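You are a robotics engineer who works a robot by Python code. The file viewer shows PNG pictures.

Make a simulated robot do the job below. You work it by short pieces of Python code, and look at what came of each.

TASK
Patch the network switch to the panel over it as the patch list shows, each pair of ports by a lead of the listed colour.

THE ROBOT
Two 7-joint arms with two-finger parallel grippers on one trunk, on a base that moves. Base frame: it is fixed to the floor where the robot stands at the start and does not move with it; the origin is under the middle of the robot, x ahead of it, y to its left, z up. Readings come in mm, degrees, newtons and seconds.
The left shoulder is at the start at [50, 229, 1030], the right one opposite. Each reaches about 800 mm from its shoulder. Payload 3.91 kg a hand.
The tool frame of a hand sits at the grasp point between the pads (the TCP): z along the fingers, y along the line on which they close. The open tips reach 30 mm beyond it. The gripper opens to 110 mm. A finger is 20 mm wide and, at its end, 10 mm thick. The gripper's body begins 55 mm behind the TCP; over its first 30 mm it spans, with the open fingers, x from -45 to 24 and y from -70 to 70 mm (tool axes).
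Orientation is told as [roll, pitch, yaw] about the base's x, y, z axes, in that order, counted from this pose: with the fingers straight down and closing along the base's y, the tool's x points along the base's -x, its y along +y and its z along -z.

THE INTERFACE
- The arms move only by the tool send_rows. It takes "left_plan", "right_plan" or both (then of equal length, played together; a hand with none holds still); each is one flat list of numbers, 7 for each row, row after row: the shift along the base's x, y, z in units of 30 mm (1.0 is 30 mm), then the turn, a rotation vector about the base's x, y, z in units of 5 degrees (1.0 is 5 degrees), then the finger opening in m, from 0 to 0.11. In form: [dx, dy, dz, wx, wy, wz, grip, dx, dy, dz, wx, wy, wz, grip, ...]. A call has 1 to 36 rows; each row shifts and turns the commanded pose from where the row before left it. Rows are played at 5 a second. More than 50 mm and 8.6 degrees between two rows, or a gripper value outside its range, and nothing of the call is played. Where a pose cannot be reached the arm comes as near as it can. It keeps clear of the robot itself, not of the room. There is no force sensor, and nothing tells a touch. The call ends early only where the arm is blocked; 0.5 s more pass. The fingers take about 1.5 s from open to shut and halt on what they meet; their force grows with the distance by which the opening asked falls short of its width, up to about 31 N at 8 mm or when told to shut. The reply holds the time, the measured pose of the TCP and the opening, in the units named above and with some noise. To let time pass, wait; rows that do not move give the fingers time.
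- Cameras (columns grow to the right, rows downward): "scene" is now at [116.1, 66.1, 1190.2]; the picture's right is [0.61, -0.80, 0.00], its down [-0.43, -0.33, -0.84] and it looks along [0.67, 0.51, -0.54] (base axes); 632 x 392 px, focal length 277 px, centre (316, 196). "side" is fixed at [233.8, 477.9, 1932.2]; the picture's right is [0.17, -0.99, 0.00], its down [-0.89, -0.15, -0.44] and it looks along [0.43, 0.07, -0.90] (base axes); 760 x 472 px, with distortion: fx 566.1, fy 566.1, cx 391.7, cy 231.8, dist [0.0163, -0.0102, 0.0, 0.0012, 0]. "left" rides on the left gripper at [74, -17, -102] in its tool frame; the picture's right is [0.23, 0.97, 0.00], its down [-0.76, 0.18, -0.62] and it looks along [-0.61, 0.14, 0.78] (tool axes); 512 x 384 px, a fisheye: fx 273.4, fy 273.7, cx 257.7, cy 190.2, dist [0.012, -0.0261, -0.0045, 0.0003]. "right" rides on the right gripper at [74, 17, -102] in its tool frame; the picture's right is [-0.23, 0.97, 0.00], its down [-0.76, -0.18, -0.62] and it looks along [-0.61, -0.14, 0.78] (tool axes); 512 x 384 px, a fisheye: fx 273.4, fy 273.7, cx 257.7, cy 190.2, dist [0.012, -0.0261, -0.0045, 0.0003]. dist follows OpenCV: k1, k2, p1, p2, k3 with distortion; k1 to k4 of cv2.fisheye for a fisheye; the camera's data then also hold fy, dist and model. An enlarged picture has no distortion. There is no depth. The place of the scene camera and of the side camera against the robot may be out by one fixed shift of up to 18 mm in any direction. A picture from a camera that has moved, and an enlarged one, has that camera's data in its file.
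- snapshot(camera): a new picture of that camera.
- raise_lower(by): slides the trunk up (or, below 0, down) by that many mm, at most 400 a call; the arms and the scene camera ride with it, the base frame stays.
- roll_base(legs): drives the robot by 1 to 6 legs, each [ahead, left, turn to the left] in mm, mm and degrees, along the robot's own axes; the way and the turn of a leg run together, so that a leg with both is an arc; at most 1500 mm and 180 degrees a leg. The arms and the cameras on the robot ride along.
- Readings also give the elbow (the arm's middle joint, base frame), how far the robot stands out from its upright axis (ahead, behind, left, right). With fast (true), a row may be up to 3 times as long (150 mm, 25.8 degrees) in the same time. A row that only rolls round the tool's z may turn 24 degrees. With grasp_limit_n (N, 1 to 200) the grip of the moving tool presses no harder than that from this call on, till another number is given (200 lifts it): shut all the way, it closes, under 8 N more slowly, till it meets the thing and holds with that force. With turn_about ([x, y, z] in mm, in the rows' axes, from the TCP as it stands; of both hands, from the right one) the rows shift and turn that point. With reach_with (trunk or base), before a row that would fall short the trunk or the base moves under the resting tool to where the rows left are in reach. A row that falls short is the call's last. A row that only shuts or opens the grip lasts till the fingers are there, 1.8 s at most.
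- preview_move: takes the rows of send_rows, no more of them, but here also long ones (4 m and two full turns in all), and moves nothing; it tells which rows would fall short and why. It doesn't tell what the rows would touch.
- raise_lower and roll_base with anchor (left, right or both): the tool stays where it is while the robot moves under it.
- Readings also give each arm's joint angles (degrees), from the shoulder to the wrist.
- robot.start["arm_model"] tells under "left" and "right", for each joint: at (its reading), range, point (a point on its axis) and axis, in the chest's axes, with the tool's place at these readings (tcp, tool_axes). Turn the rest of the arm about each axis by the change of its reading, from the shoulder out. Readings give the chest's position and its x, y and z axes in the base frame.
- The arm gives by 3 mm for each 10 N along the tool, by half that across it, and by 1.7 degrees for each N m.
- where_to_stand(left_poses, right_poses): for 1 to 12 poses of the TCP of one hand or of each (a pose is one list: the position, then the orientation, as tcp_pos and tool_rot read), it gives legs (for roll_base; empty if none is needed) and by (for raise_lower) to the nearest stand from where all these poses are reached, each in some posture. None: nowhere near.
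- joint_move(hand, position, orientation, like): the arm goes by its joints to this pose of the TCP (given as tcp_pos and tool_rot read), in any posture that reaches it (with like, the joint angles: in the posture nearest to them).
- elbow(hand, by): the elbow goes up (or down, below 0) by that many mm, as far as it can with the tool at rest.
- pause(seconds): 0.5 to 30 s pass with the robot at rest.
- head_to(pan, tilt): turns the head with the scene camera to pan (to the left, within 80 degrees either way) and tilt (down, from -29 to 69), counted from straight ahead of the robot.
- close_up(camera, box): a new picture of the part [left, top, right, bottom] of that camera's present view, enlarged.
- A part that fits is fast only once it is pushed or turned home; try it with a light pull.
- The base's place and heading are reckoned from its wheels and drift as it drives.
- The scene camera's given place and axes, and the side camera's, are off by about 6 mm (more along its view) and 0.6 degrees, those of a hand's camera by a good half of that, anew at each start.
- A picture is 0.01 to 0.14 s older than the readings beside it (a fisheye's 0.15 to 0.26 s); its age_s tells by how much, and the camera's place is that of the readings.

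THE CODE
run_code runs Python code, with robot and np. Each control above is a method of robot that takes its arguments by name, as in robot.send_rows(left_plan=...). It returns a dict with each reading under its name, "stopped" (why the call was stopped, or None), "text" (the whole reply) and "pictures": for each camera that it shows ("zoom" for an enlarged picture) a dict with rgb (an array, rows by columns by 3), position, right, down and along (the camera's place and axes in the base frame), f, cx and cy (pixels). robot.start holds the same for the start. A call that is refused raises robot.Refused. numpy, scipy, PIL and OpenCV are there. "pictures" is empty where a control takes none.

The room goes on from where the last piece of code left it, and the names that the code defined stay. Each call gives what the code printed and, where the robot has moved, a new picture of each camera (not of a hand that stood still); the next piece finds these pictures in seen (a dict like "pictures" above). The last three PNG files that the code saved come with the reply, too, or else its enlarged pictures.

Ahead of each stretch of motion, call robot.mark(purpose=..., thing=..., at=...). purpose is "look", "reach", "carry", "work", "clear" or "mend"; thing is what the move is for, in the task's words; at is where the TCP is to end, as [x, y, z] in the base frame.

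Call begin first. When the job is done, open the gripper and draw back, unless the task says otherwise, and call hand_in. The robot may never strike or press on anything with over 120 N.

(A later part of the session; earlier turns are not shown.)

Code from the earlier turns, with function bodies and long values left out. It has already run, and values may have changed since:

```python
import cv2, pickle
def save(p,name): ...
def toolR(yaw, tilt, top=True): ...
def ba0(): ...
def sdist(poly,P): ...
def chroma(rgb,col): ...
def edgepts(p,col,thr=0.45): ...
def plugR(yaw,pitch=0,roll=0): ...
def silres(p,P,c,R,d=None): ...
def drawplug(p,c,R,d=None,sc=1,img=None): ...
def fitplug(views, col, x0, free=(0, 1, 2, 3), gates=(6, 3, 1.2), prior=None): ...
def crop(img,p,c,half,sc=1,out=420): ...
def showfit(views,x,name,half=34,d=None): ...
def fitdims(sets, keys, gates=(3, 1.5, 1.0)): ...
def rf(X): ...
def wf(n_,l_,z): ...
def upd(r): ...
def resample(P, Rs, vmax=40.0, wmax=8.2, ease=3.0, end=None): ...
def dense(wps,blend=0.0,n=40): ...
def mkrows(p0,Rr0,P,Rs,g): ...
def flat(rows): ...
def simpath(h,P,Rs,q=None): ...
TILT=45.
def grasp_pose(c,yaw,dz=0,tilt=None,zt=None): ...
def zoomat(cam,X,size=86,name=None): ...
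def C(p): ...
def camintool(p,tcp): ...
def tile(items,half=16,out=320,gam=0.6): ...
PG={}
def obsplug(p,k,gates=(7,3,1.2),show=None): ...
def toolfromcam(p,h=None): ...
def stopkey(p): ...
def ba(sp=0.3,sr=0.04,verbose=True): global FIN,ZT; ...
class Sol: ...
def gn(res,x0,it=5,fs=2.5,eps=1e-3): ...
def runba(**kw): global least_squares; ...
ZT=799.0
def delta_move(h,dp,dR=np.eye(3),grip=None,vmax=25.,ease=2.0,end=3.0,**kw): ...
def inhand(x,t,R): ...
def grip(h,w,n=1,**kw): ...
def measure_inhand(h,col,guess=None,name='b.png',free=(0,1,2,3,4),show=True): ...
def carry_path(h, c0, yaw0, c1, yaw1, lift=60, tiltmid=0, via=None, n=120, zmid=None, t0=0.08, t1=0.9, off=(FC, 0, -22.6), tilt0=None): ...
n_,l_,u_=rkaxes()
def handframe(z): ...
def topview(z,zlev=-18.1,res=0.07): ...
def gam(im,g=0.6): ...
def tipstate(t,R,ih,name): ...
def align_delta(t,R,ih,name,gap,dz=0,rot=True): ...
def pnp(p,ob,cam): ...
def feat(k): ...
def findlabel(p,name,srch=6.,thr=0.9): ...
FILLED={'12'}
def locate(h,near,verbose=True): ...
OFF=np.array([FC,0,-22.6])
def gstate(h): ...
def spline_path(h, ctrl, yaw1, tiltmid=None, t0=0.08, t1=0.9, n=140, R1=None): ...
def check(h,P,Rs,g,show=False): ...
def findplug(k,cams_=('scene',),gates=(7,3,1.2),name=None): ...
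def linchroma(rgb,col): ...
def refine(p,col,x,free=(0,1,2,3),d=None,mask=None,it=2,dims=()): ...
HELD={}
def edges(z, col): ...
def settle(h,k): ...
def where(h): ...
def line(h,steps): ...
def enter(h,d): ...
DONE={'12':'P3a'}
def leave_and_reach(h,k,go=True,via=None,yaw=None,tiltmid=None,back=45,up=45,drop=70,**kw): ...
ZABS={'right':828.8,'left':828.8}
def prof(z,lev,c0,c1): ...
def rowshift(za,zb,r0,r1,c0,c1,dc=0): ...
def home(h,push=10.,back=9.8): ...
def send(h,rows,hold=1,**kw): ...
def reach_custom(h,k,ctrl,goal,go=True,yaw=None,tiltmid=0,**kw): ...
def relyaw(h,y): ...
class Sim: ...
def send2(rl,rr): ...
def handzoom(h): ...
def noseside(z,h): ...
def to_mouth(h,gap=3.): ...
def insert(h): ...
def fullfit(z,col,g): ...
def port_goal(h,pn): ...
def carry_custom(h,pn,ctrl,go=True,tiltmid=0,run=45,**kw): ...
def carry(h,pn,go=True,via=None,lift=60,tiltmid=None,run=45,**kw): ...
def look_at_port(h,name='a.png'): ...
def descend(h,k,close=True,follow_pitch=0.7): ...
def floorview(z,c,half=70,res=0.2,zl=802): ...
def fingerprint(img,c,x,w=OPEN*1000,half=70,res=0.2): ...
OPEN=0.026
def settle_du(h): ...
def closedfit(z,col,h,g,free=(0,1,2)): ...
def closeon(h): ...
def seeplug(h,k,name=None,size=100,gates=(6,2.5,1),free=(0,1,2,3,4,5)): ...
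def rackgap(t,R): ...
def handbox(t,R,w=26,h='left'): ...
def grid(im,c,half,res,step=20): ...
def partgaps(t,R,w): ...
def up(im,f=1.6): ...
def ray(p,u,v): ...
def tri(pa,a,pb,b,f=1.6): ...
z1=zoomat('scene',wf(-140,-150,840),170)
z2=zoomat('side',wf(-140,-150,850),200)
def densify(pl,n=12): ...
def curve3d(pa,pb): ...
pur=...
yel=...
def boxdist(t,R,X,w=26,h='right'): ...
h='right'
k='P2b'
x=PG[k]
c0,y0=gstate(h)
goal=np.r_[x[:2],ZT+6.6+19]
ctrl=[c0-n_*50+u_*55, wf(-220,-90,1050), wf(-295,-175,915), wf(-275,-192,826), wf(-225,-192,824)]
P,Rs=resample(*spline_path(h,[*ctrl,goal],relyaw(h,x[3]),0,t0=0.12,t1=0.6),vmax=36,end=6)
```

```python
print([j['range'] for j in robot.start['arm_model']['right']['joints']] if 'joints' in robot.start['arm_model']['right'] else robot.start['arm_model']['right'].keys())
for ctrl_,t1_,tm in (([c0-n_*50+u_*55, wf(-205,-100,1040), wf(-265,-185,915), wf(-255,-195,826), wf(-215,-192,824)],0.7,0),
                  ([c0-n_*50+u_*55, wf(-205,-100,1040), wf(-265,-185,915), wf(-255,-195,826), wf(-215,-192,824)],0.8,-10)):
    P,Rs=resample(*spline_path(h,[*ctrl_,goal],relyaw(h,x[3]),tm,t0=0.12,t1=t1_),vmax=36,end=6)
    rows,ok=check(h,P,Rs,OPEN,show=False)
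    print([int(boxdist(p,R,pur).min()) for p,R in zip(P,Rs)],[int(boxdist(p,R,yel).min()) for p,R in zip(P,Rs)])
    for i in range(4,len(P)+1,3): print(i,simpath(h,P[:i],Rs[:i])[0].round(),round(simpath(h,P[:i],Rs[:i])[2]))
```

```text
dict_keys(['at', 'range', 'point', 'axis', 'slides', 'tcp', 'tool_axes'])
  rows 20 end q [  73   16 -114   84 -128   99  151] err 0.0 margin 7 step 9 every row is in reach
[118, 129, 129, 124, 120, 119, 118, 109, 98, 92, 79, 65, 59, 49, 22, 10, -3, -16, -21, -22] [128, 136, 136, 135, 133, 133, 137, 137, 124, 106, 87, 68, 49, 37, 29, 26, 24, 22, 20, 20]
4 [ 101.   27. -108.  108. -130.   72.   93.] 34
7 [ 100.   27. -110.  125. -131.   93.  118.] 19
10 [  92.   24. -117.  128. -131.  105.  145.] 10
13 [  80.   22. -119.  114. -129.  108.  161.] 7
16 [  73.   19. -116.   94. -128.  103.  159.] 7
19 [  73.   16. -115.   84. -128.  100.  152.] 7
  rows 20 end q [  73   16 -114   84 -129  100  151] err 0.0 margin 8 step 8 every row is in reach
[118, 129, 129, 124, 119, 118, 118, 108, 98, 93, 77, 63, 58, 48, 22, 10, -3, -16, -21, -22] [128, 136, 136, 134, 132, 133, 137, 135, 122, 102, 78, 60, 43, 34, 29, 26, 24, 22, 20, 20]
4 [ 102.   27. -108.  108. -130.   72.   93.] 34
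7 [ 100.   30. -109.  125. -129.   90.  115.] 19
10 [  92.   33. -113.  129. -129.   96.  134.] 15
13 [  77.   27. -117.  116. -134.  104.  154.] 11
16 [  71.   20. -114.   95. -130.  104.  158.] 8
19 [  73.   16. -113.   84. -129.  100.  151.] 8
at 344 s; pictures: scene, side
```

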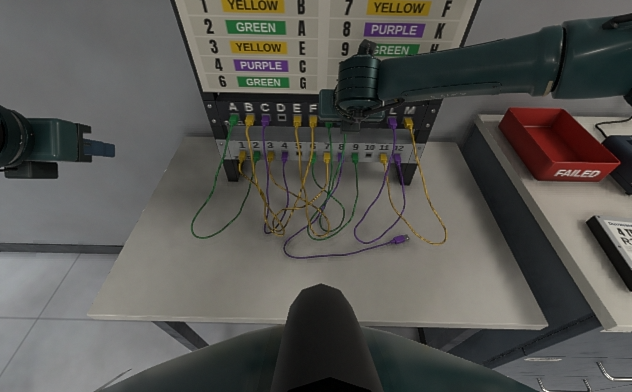

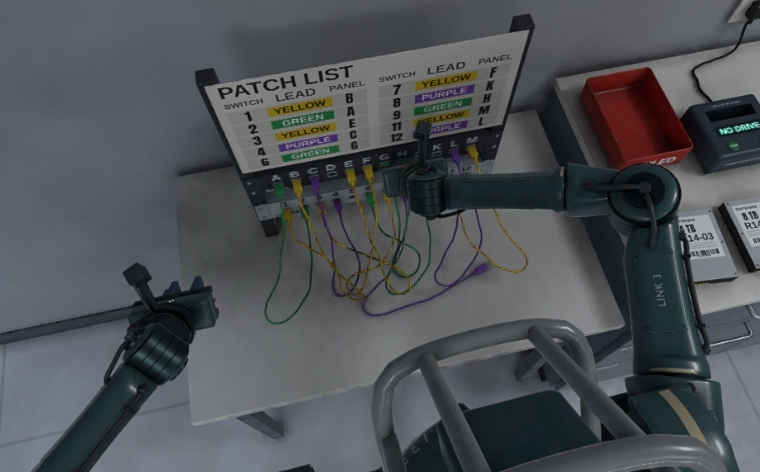

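```python
rows,ok=check(h,P,Rs,OPEN,show=True)
if ok:
    robot.mark(purpose="clear",thing=HELD[h]['what'],at=[float(v) for v in P[3]]); grip(h,OPEN)
    robot.mark(purpose="reach",thing="purple lead",at=[float(v) for v in grasp_pose(x[:3],x[3])[0]])
    send(h,rows)
    o=seeplug(h,k,'a.png')
```

```text
rows 20 end q [  73   16 -114   84 -129  100  151] err 0.0 margin 8 step 8 every row is in reach
[[-17, -51, 1014], [-31, -52, 1026], [-55, -56, 1040], [-88, -64, 1048], [-122, -75, 1047], [-154, -88, 1038], [-183, -104, 1023], [-208, -121, 1003], [-229, -140, 979], [-244, -157, 951], [-253, -173, 921], [-258, -184, 891], [-257, -189, 867], [-251, -192, 847], [-241, -193, 835], [-221, -192, 826], [-201, -190, 825], [-186, -188, 824], [-178, -187, 825], [-175, -186, 825]]
t=345.1 right tcp(n,l,z) [ -33.5   -49.12 1032.5 ] meas-cmd [-1.93  1.83 -0.23] [ 0.14  0.23 -0.07] w 26.0 q [  98   19 -112   88 -129   60   88] chest z 1230.6 
t=349.4 right tcp(n,l,z) [-180.47 -167.86  848.4 ] meas-cmd [0.26 1.16 1.2 ] [-0.02  0.17  0.03] w 25.9 q [  75   15 -116   84 -126   98  152] chest z 1230.1 
  see P2b z 806.26 tool z cam/meas/cmd 847.9 848.4 847.2 in hand [ 18.78  -0.42 -41.55  -0.26   0.4    0.89] rms 0.03 188
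at 350 s; pictures: scene, right, side, a.png
```

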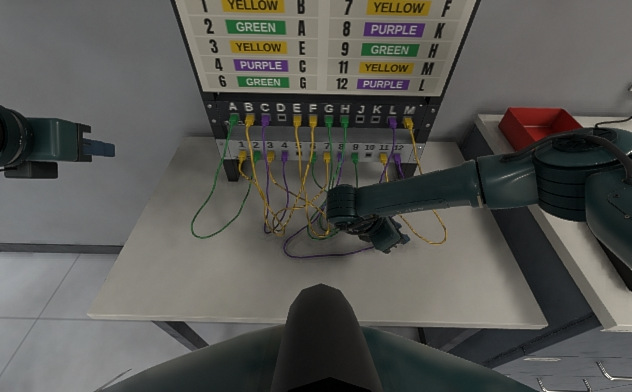

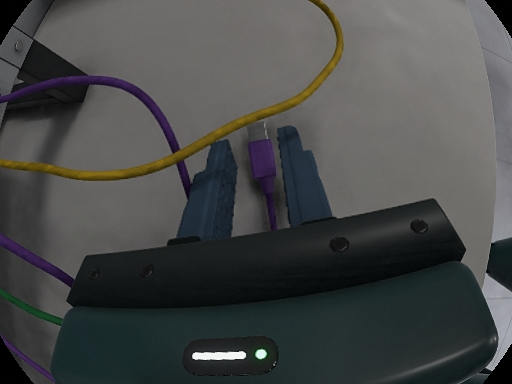

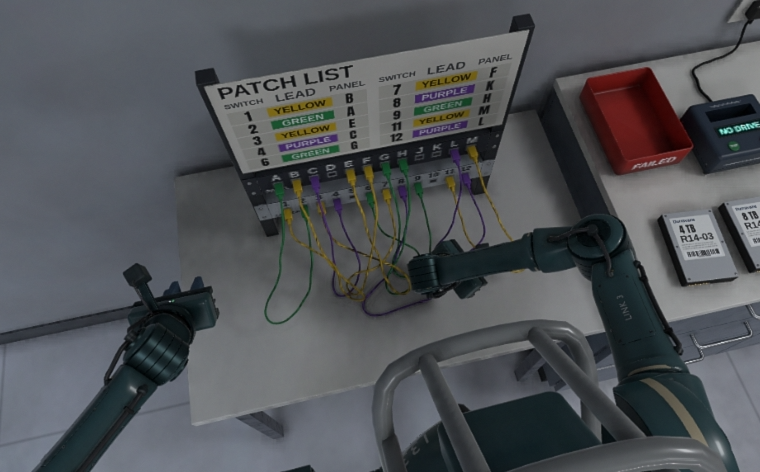

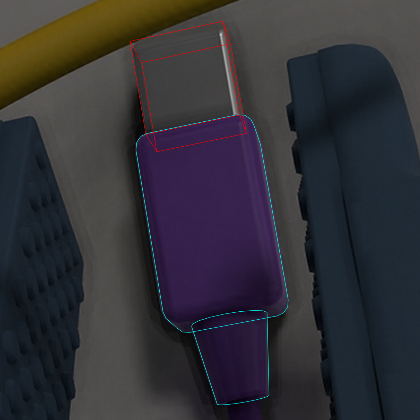

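```python
ZABS['right']=828.2
print(descend('right','P2b'))
```

```text
see P2b z 806.34 tool z cam/meas/cmd 847.9 848.4 847.2 in hand [ 18.75  -0.43 -41.46  -0.27   0.35   0.95] rms 0.03 188
  dz by sight -18.8, by command -19.0
t=350.9 right tcp(n,l,z) [-181.8  -168.71  827.8 ] meas-cmd [-0.64  0.4  -0.44] [ 0.04  0.34 -0.12] w 26.0 q [  72   14 -117   80 -127   97  152] chest z 1230.1 
  see P2b z 805.41 tool z cam/meas/cmd 828.6 827.8 828.2 in hand [ 18.15   0.39 -23.2   -0.03   1.01   1.53] rms 0.05 188
t=351.4 right tcp(n,l,z) [-181.95 -168.54  827.8 ] meas-cmd [-0.79  0.57 -0.44] [ 0.21 -0.17 -0.13] w 14.1 q [  72   14 -117   81 -128   97  153] chest z 1230.1 
  edges open [29.63  0.13 14.69] closed [30.24 -0.32 14.76] sank 0.64/1.61 closed fit -22.14 -> u -22.45 pitch 0.5
True
at 351 s; pictures: scene, right, side, a.png
```

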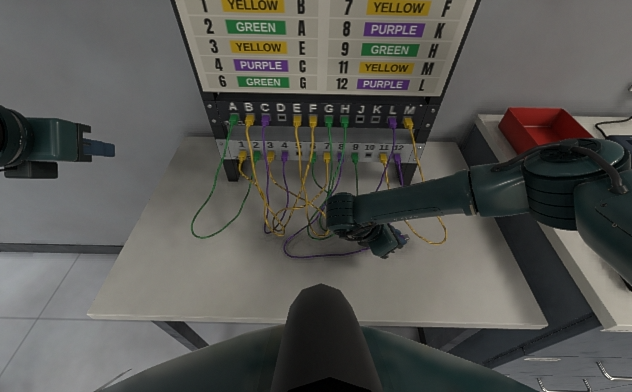

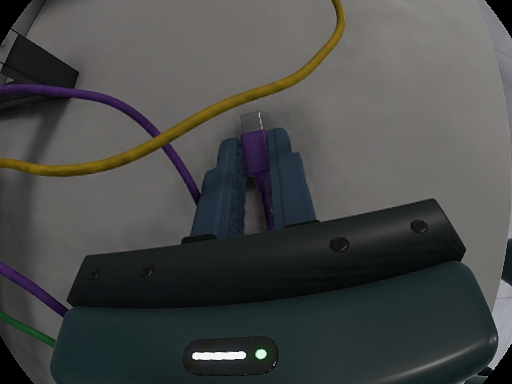

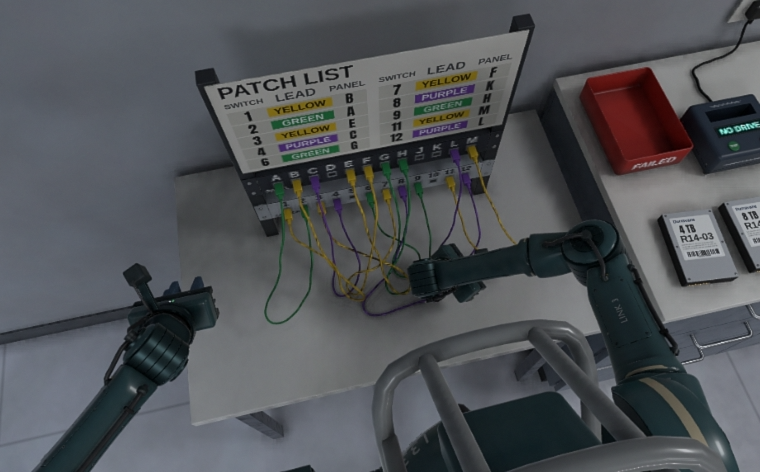

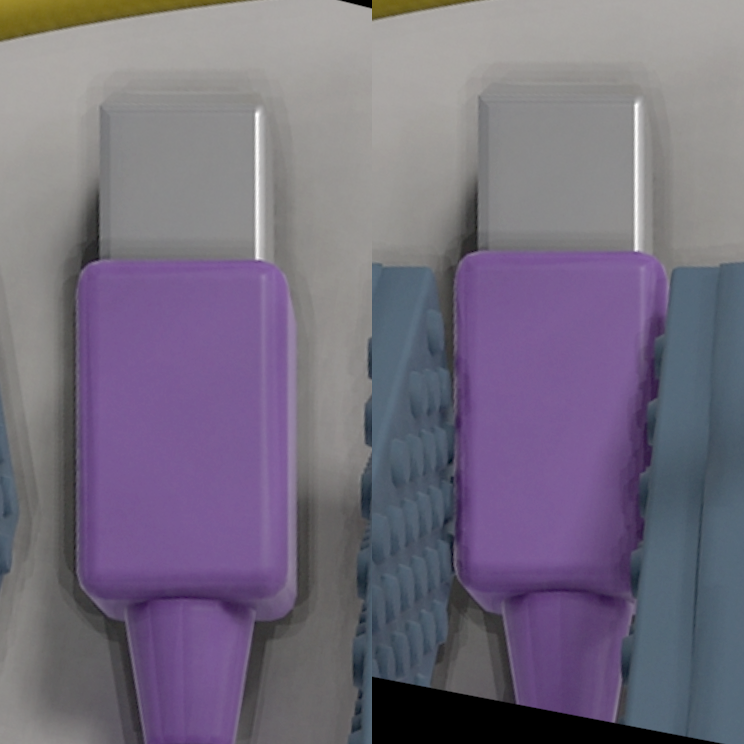

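```python
h='right'; c0,y0=gstate(h)
ctrl=[c0-n_*20+u_*16, wf(-250,-182,824), wf(-272,-172,915), wf(-205,-130,1030)]
goal,R1=port_goal(h,'K'); b=goal-n_*45+u_*5
P,Rs=resample(*spline_path(h,[*ctrl,b,goal],0,-10,R1=R1,t0=0.2,t1=0.88),end=5)
print([int(boxdist(p,R,pur,14).min()) for p,R in zip(P,Rs)],[int(boxdist(p,R,yel,14).min()) for p,R in zip(P,Rs)])
if carry_custom(h,'K',ctrl,go=False,tiltmid=-10,t0=0.2,t1=0.88): carry_custom(h,'K',ctrl,tiltmid=-10,t0=0.2,t1=0.88)
```

```text
[-22, -8, 9, 38, 56, 64, 77, 95, 101, 103, 99, 86, 79, 82, 88, 94, 96] [30, 30, 31, 38, 49, 63, 81, 100, 117, 124, 118, 98, 88, 87, 91, 95, 97]
  rows 17 end q [  93   34 -105  100 -136   64   83] err 0.0 margin 10 step 10 every row is in reach
[[-180, -186, 809], [-197, -186, 818], [-227, -183, 830], [-244, -181, 843], [-255, -178, 862], [-260, -174, 885], [-258, -168, 912], [-249, -160, 943], [-232, -150, 973], [-207, -140, 996], [-174, -132, 1010], [-136, -125, 1016], [-101, -122, 1015], [-74, -120, 1013], [-55, -119, 1011], [-44, -119, 1010], [-40, -119, 1009]]
  rows 17 end q [  93   34 -105  100 -136   64   83] err 0.0 margin 10 step 10 every row is in reach
t=355.2 right tcp(n,l,z) [ -58.28 -117.88 1033.2 ] meas-cmd [-0.43  1.12  1.28] [ 0.11 -0.07  0.15] w 14.1 q [ 101   31 -116  100 -132   59   89] chest z 1230.9 
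  marks #12 #8 #E #F #G #H #J #K #L #M rms 0.02 corr [ 0.88  0.43  0.17  0.06 -0.01  0.02] tip sd [0.03 0.02 0.04]
  edges [30.11 -0.24 14.33] nose side -0.22 ih [ 18.34  -0.1  -22.45  -0.54   0.51   0.  ] tip [-18.49   0.03   1.12] [-0.35  0.09  0.05] true-cmd [-2.71  0.19  0.36]
at 355 s; pictures: scene, right, side, a.png
```

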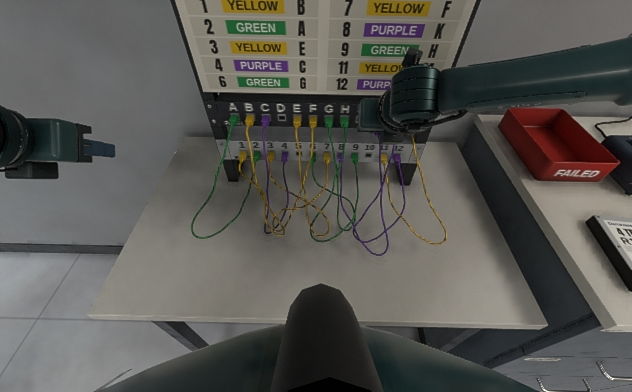

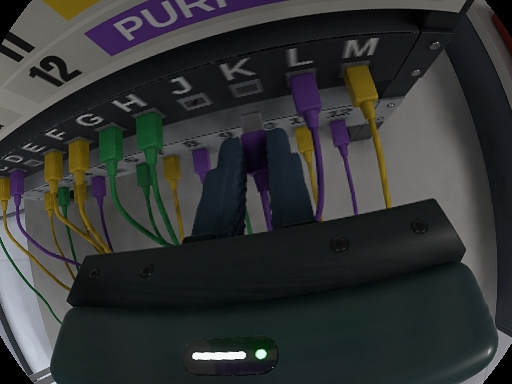

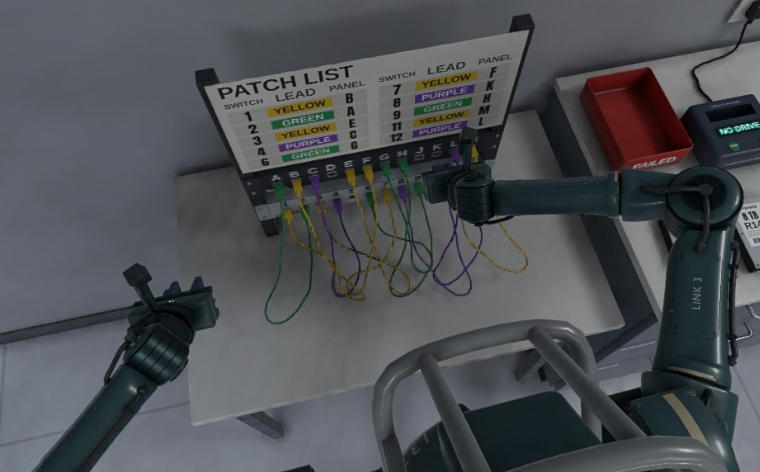

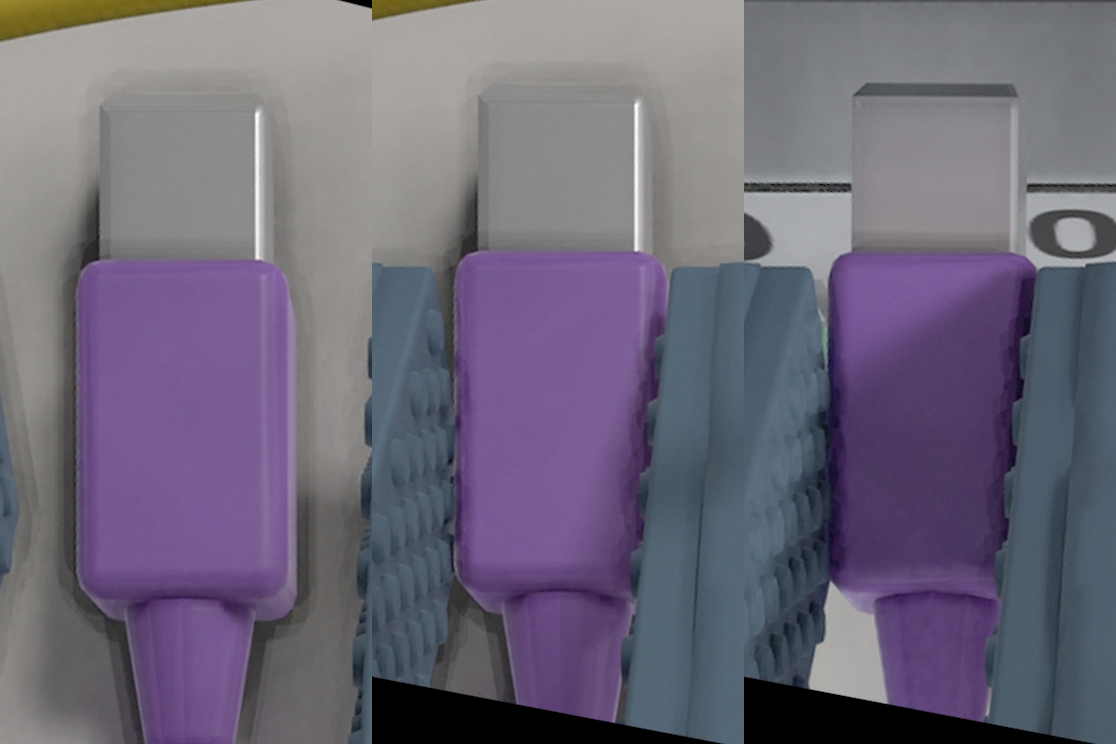

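```python
print(insert('right'), sorted(FILLED), len(FILLED))
```

```text
t=356.5 right tcp(n,l,z) [ -44.68 -117.51 1032.2 ] meas-cmd [-0.34  1.68  0.85] [ 0.19 -0.13 -0.3 ] w 14.1 q [ 102   30 -117   97 -131   56   88] chest z 1227.5 
   tip [-2.39 -0.12  0.04] ang [-0.37  0.11  0.06] slip -0.02 marks 9
t=357.9 right tcp(n,l,z) [ -36.55 -117.77 1031.3 ] meas-cmd [-3.6   1.31 -0.16] [ 0.07  0.15 -0.3 ] w 14.1 q [ 102   29 -117   94 -129   55   86] chest z 1227.6 
   tip [5.84 0.08 0.39] ang [-0.39 -0.11  0.08] slip -0.03 marks 8
t=360.0 right tcp(n,l,z) [ -29.74 -118.34 1032.1 ] meas-cmd [3.01 0.73 0.64] [ 0.3  -0.41 -0.2 ] w 14.1 q [ 101   29 -116   94 -130   55   86] chest z 1228.5 
   tip [11.94  0.05  0.41] ang [-0.32  0.29  0.07] slip -0.05 marks 7
  SEATED K depth 11.88
True ['1', '11', '12', '2', '3', '4', '6', '7', '8', '9', 'A', 'B', 'C', 'E', 'F', 'G', 'H', 'K', 'L', 'M'] 20
at 360 s; pictures: scene, right, side, a.png
```

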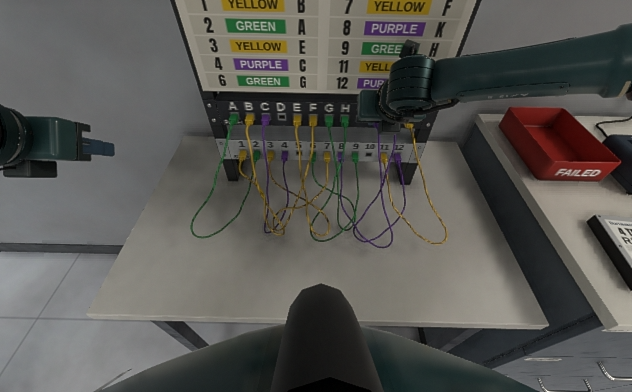

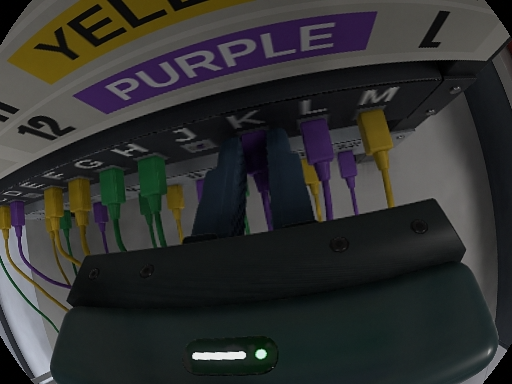

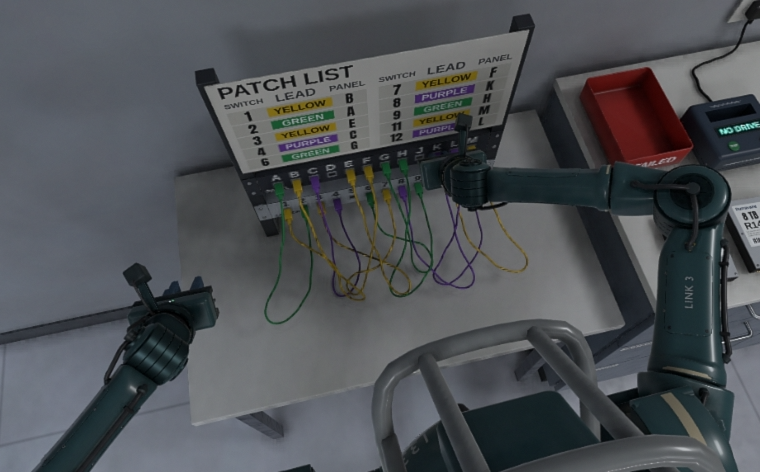

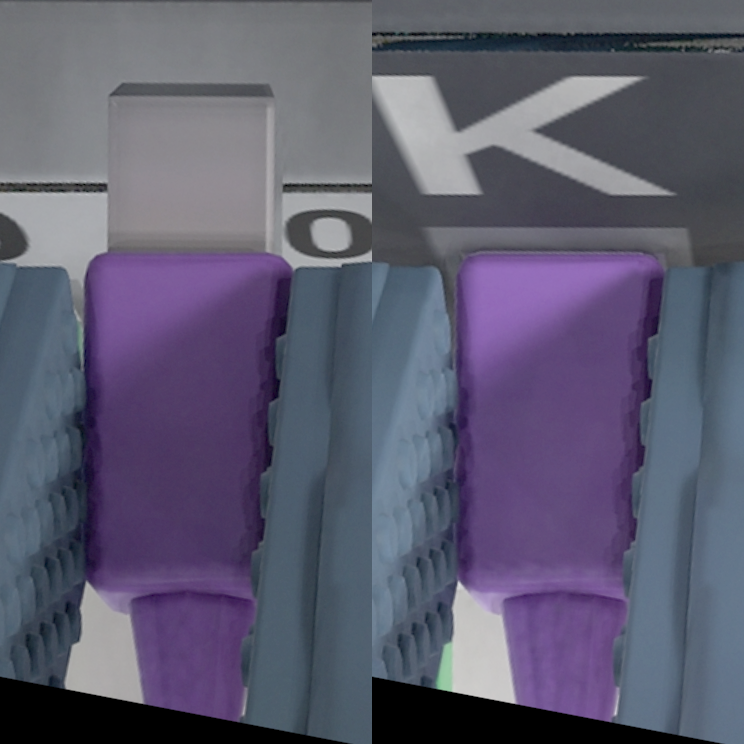

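```python
h='right'; c0,y0=gstate(h)
P,Rs=resample(*spline_path(h,[c0-n_*50+u_*55,wf(-130,-200,1080),wf(-185,-300,1075)],0,0),vmax=35,end=4)
rows,ok=check(h,P,Rs,OPEN,show=True)
if ok:
    robot.mark(purpose="clear",thing=HELD[h]['what'],at=[float(v) for v in P[-1]]); grip(h,OPEN)
    r=send(h,rows)
    print(r['text'])
```

```text
rows 12 end q [  96   83  -96  136 -128   65   63] err 0.0 margin 8 step 7 every row is in reach
[[-18, -119, 1013], [-30, -121, 1024], [-50, -130, 1039], [-73, -147, 1054], [-95, -168, 1063], [-115, -192, 1070], [-134, -218, 1073], [-152, -245, 1075], [-167, -269, 1076], [-177, -286, 1076], [-183, -296, 1075], [-185, -300, 1075]]
t=360.7 right tcp(n,l,z) [ -33.12 -119.42 1032.3 ] meas-cmd [-0.37 -0.34  0.84] [ 0.17  0.08 -0.13] w 26.0 q [ 101   29 -116   94 -129   55   86] chest z 1228.3 
t=363.3 right tcp(n,l,z) [-202.33 -299.54 1098.3 ] meas-cmd [0.97 0.46 0.7 ] [-0.23  0.01 -0.13] w 26.0 q [ 119   82 -120  136 -128   63   66] chest z 1230.7 
clock: 363.3
left_tcp_pos: [476.9, 848.1, 1086.3]
left_tool_rot: [0.0, 44.8, -157.0]
left_grip_width: 25.7
left_joint angles: [121.6, 87.0, -124.9, 131.8, 53.3, -56.4, -124.2]
left_elbow: [66.5, 882.6, 1237.8]
right_tcp_pos: [734.7, 250.2, 1098.3]
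right_tool_rot: [0.3, 44.9, -157.2]
right_grip_width: 26.0
right_joint angles: [119.0, 81.5, -119.9, 135.7, -128.1, 62.8, 65.5]
right_elbow: [523.2, -87.0, 1253.2]
right joints allow a turn about the tool's z of: [100.0, -240.0]
trunk travel left (down, up): [-449.0, 54.0]
robot x, y, heading: [204.0, 350.7, 23.6]
stands out: [474.0, 295.0, 601.0, 598.0]
chest position: [206.5, 354.9, 1230.7]
chest axes: [[0.9156, 0.4021, 0.0001], [-0.4021, 0.9156, 0.0], [0.0, -0.0001, 1.0]]
head pan, tilt: [0.1, 47.9]
at 363 s; pictures: scene, right, side
```

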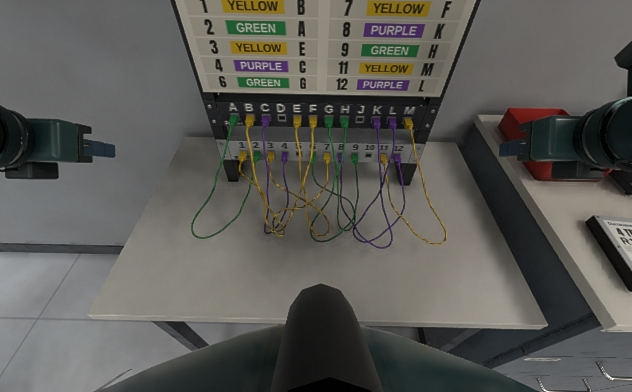

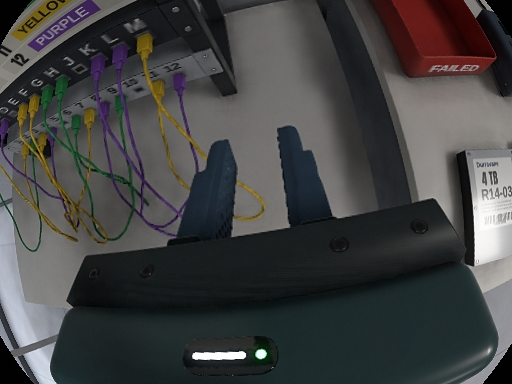

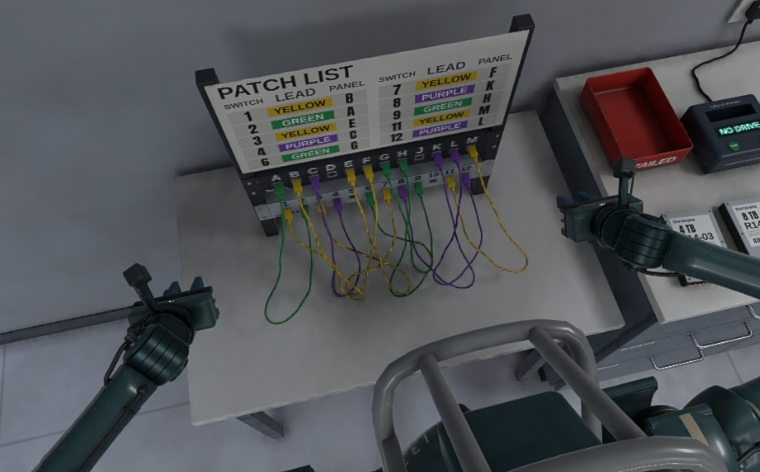

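```python
z=robot.close_up(camera='side',box=[190,30,540,247])['pictures']['zoom']; save(up(z['rgb'],1.5),'a.png')
ims=[]
for ll in (125,0,-125):
    a=zoomat('side',wf(-15,ll,960),126); b=zoomat('scene',wf(-15,ll,960),105)
    ims.append(np.hstack([cv2.resize(gam(a['rgb']),(760,472)),cv2.resize(gam(b['rgb']),(760,472))]))
save(np.vstack(ims),'b.png')
z1=zoomat('scene',wf(-110,0,880),290); z2=zoomat('side',wf(-110,0,880),300)
save(np.vstack([cv2.resize(gam(z1['rgb']),(1264,784),interpolation=cv2.INTER_CUBIC),cv2.resize(gam(z2['rgb']),(1264,784),interpolation=cv2.INTER_CUBIC)]),'c.png')
print(DONE)
```

```text
{'12': 'P3a', '9': 'G3a', '11': 'Y4a', 'M': 'Y4b', 'L': 'P3b', '8': 'P2a', '7': 'Y2b', '6': 'G2a', 'G': 'G2b', '3': 'Y3a', 'E': 'Y3b', '4': 'P1a', 'F': 'Y2a', '2': 'G1b', '1': 'Y1b', 'C': 'P1b', 'B': 'Y1a', 'A': 'G1a', 'H': 'G3b', 'K': 'P2b'}
at 363 s; pictures: a.png, b.png, c.png
```

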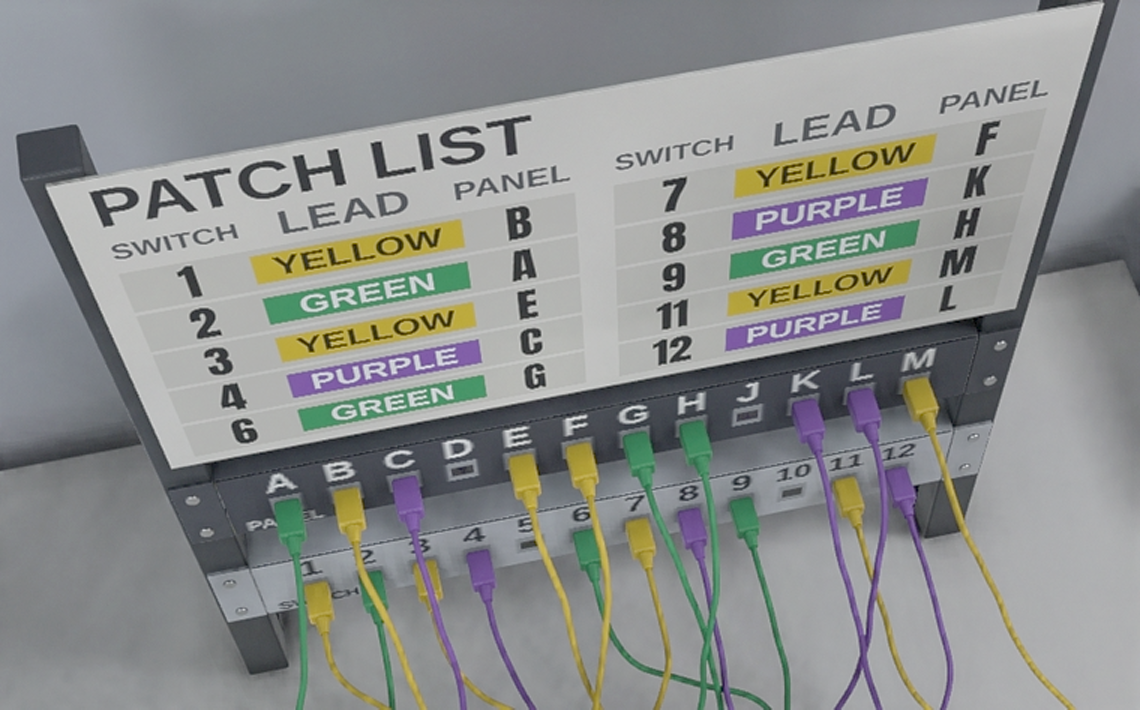

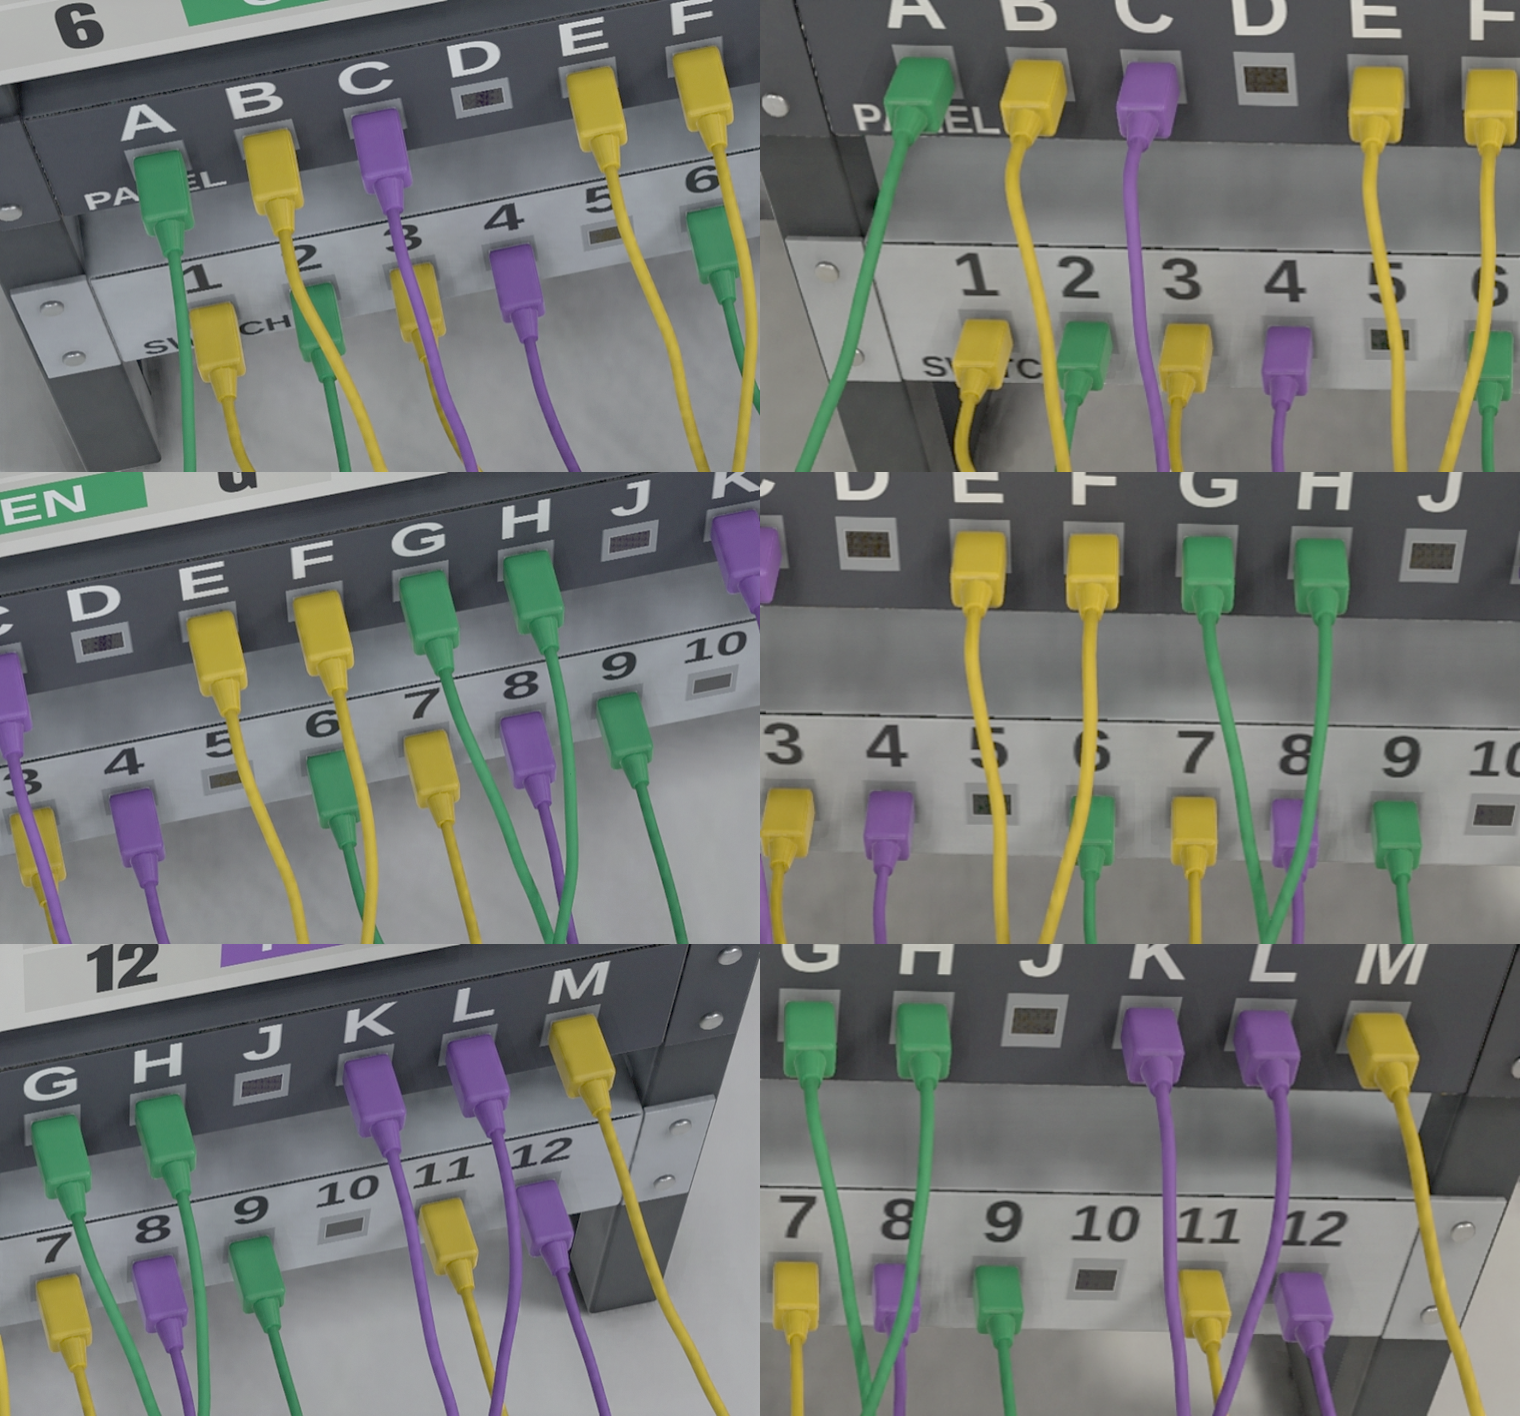

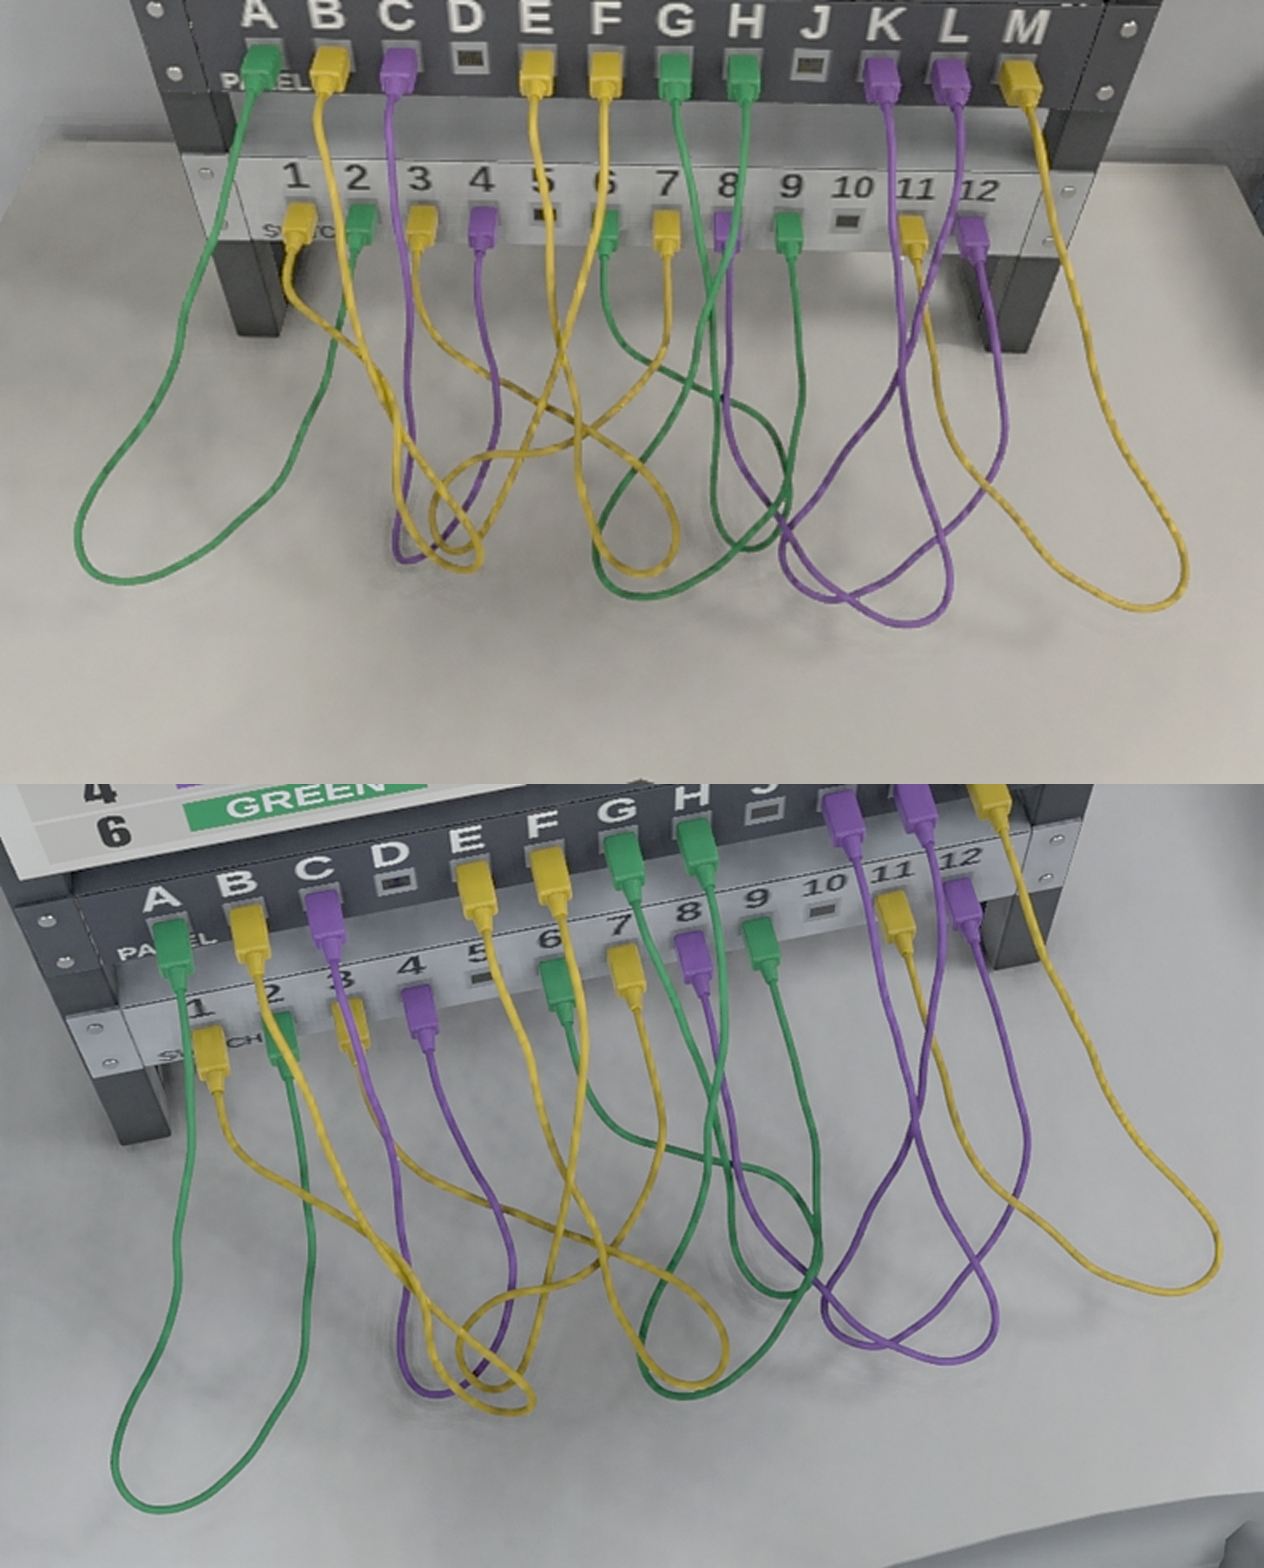

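Request:
hand_in()

```text
Handed in.
```

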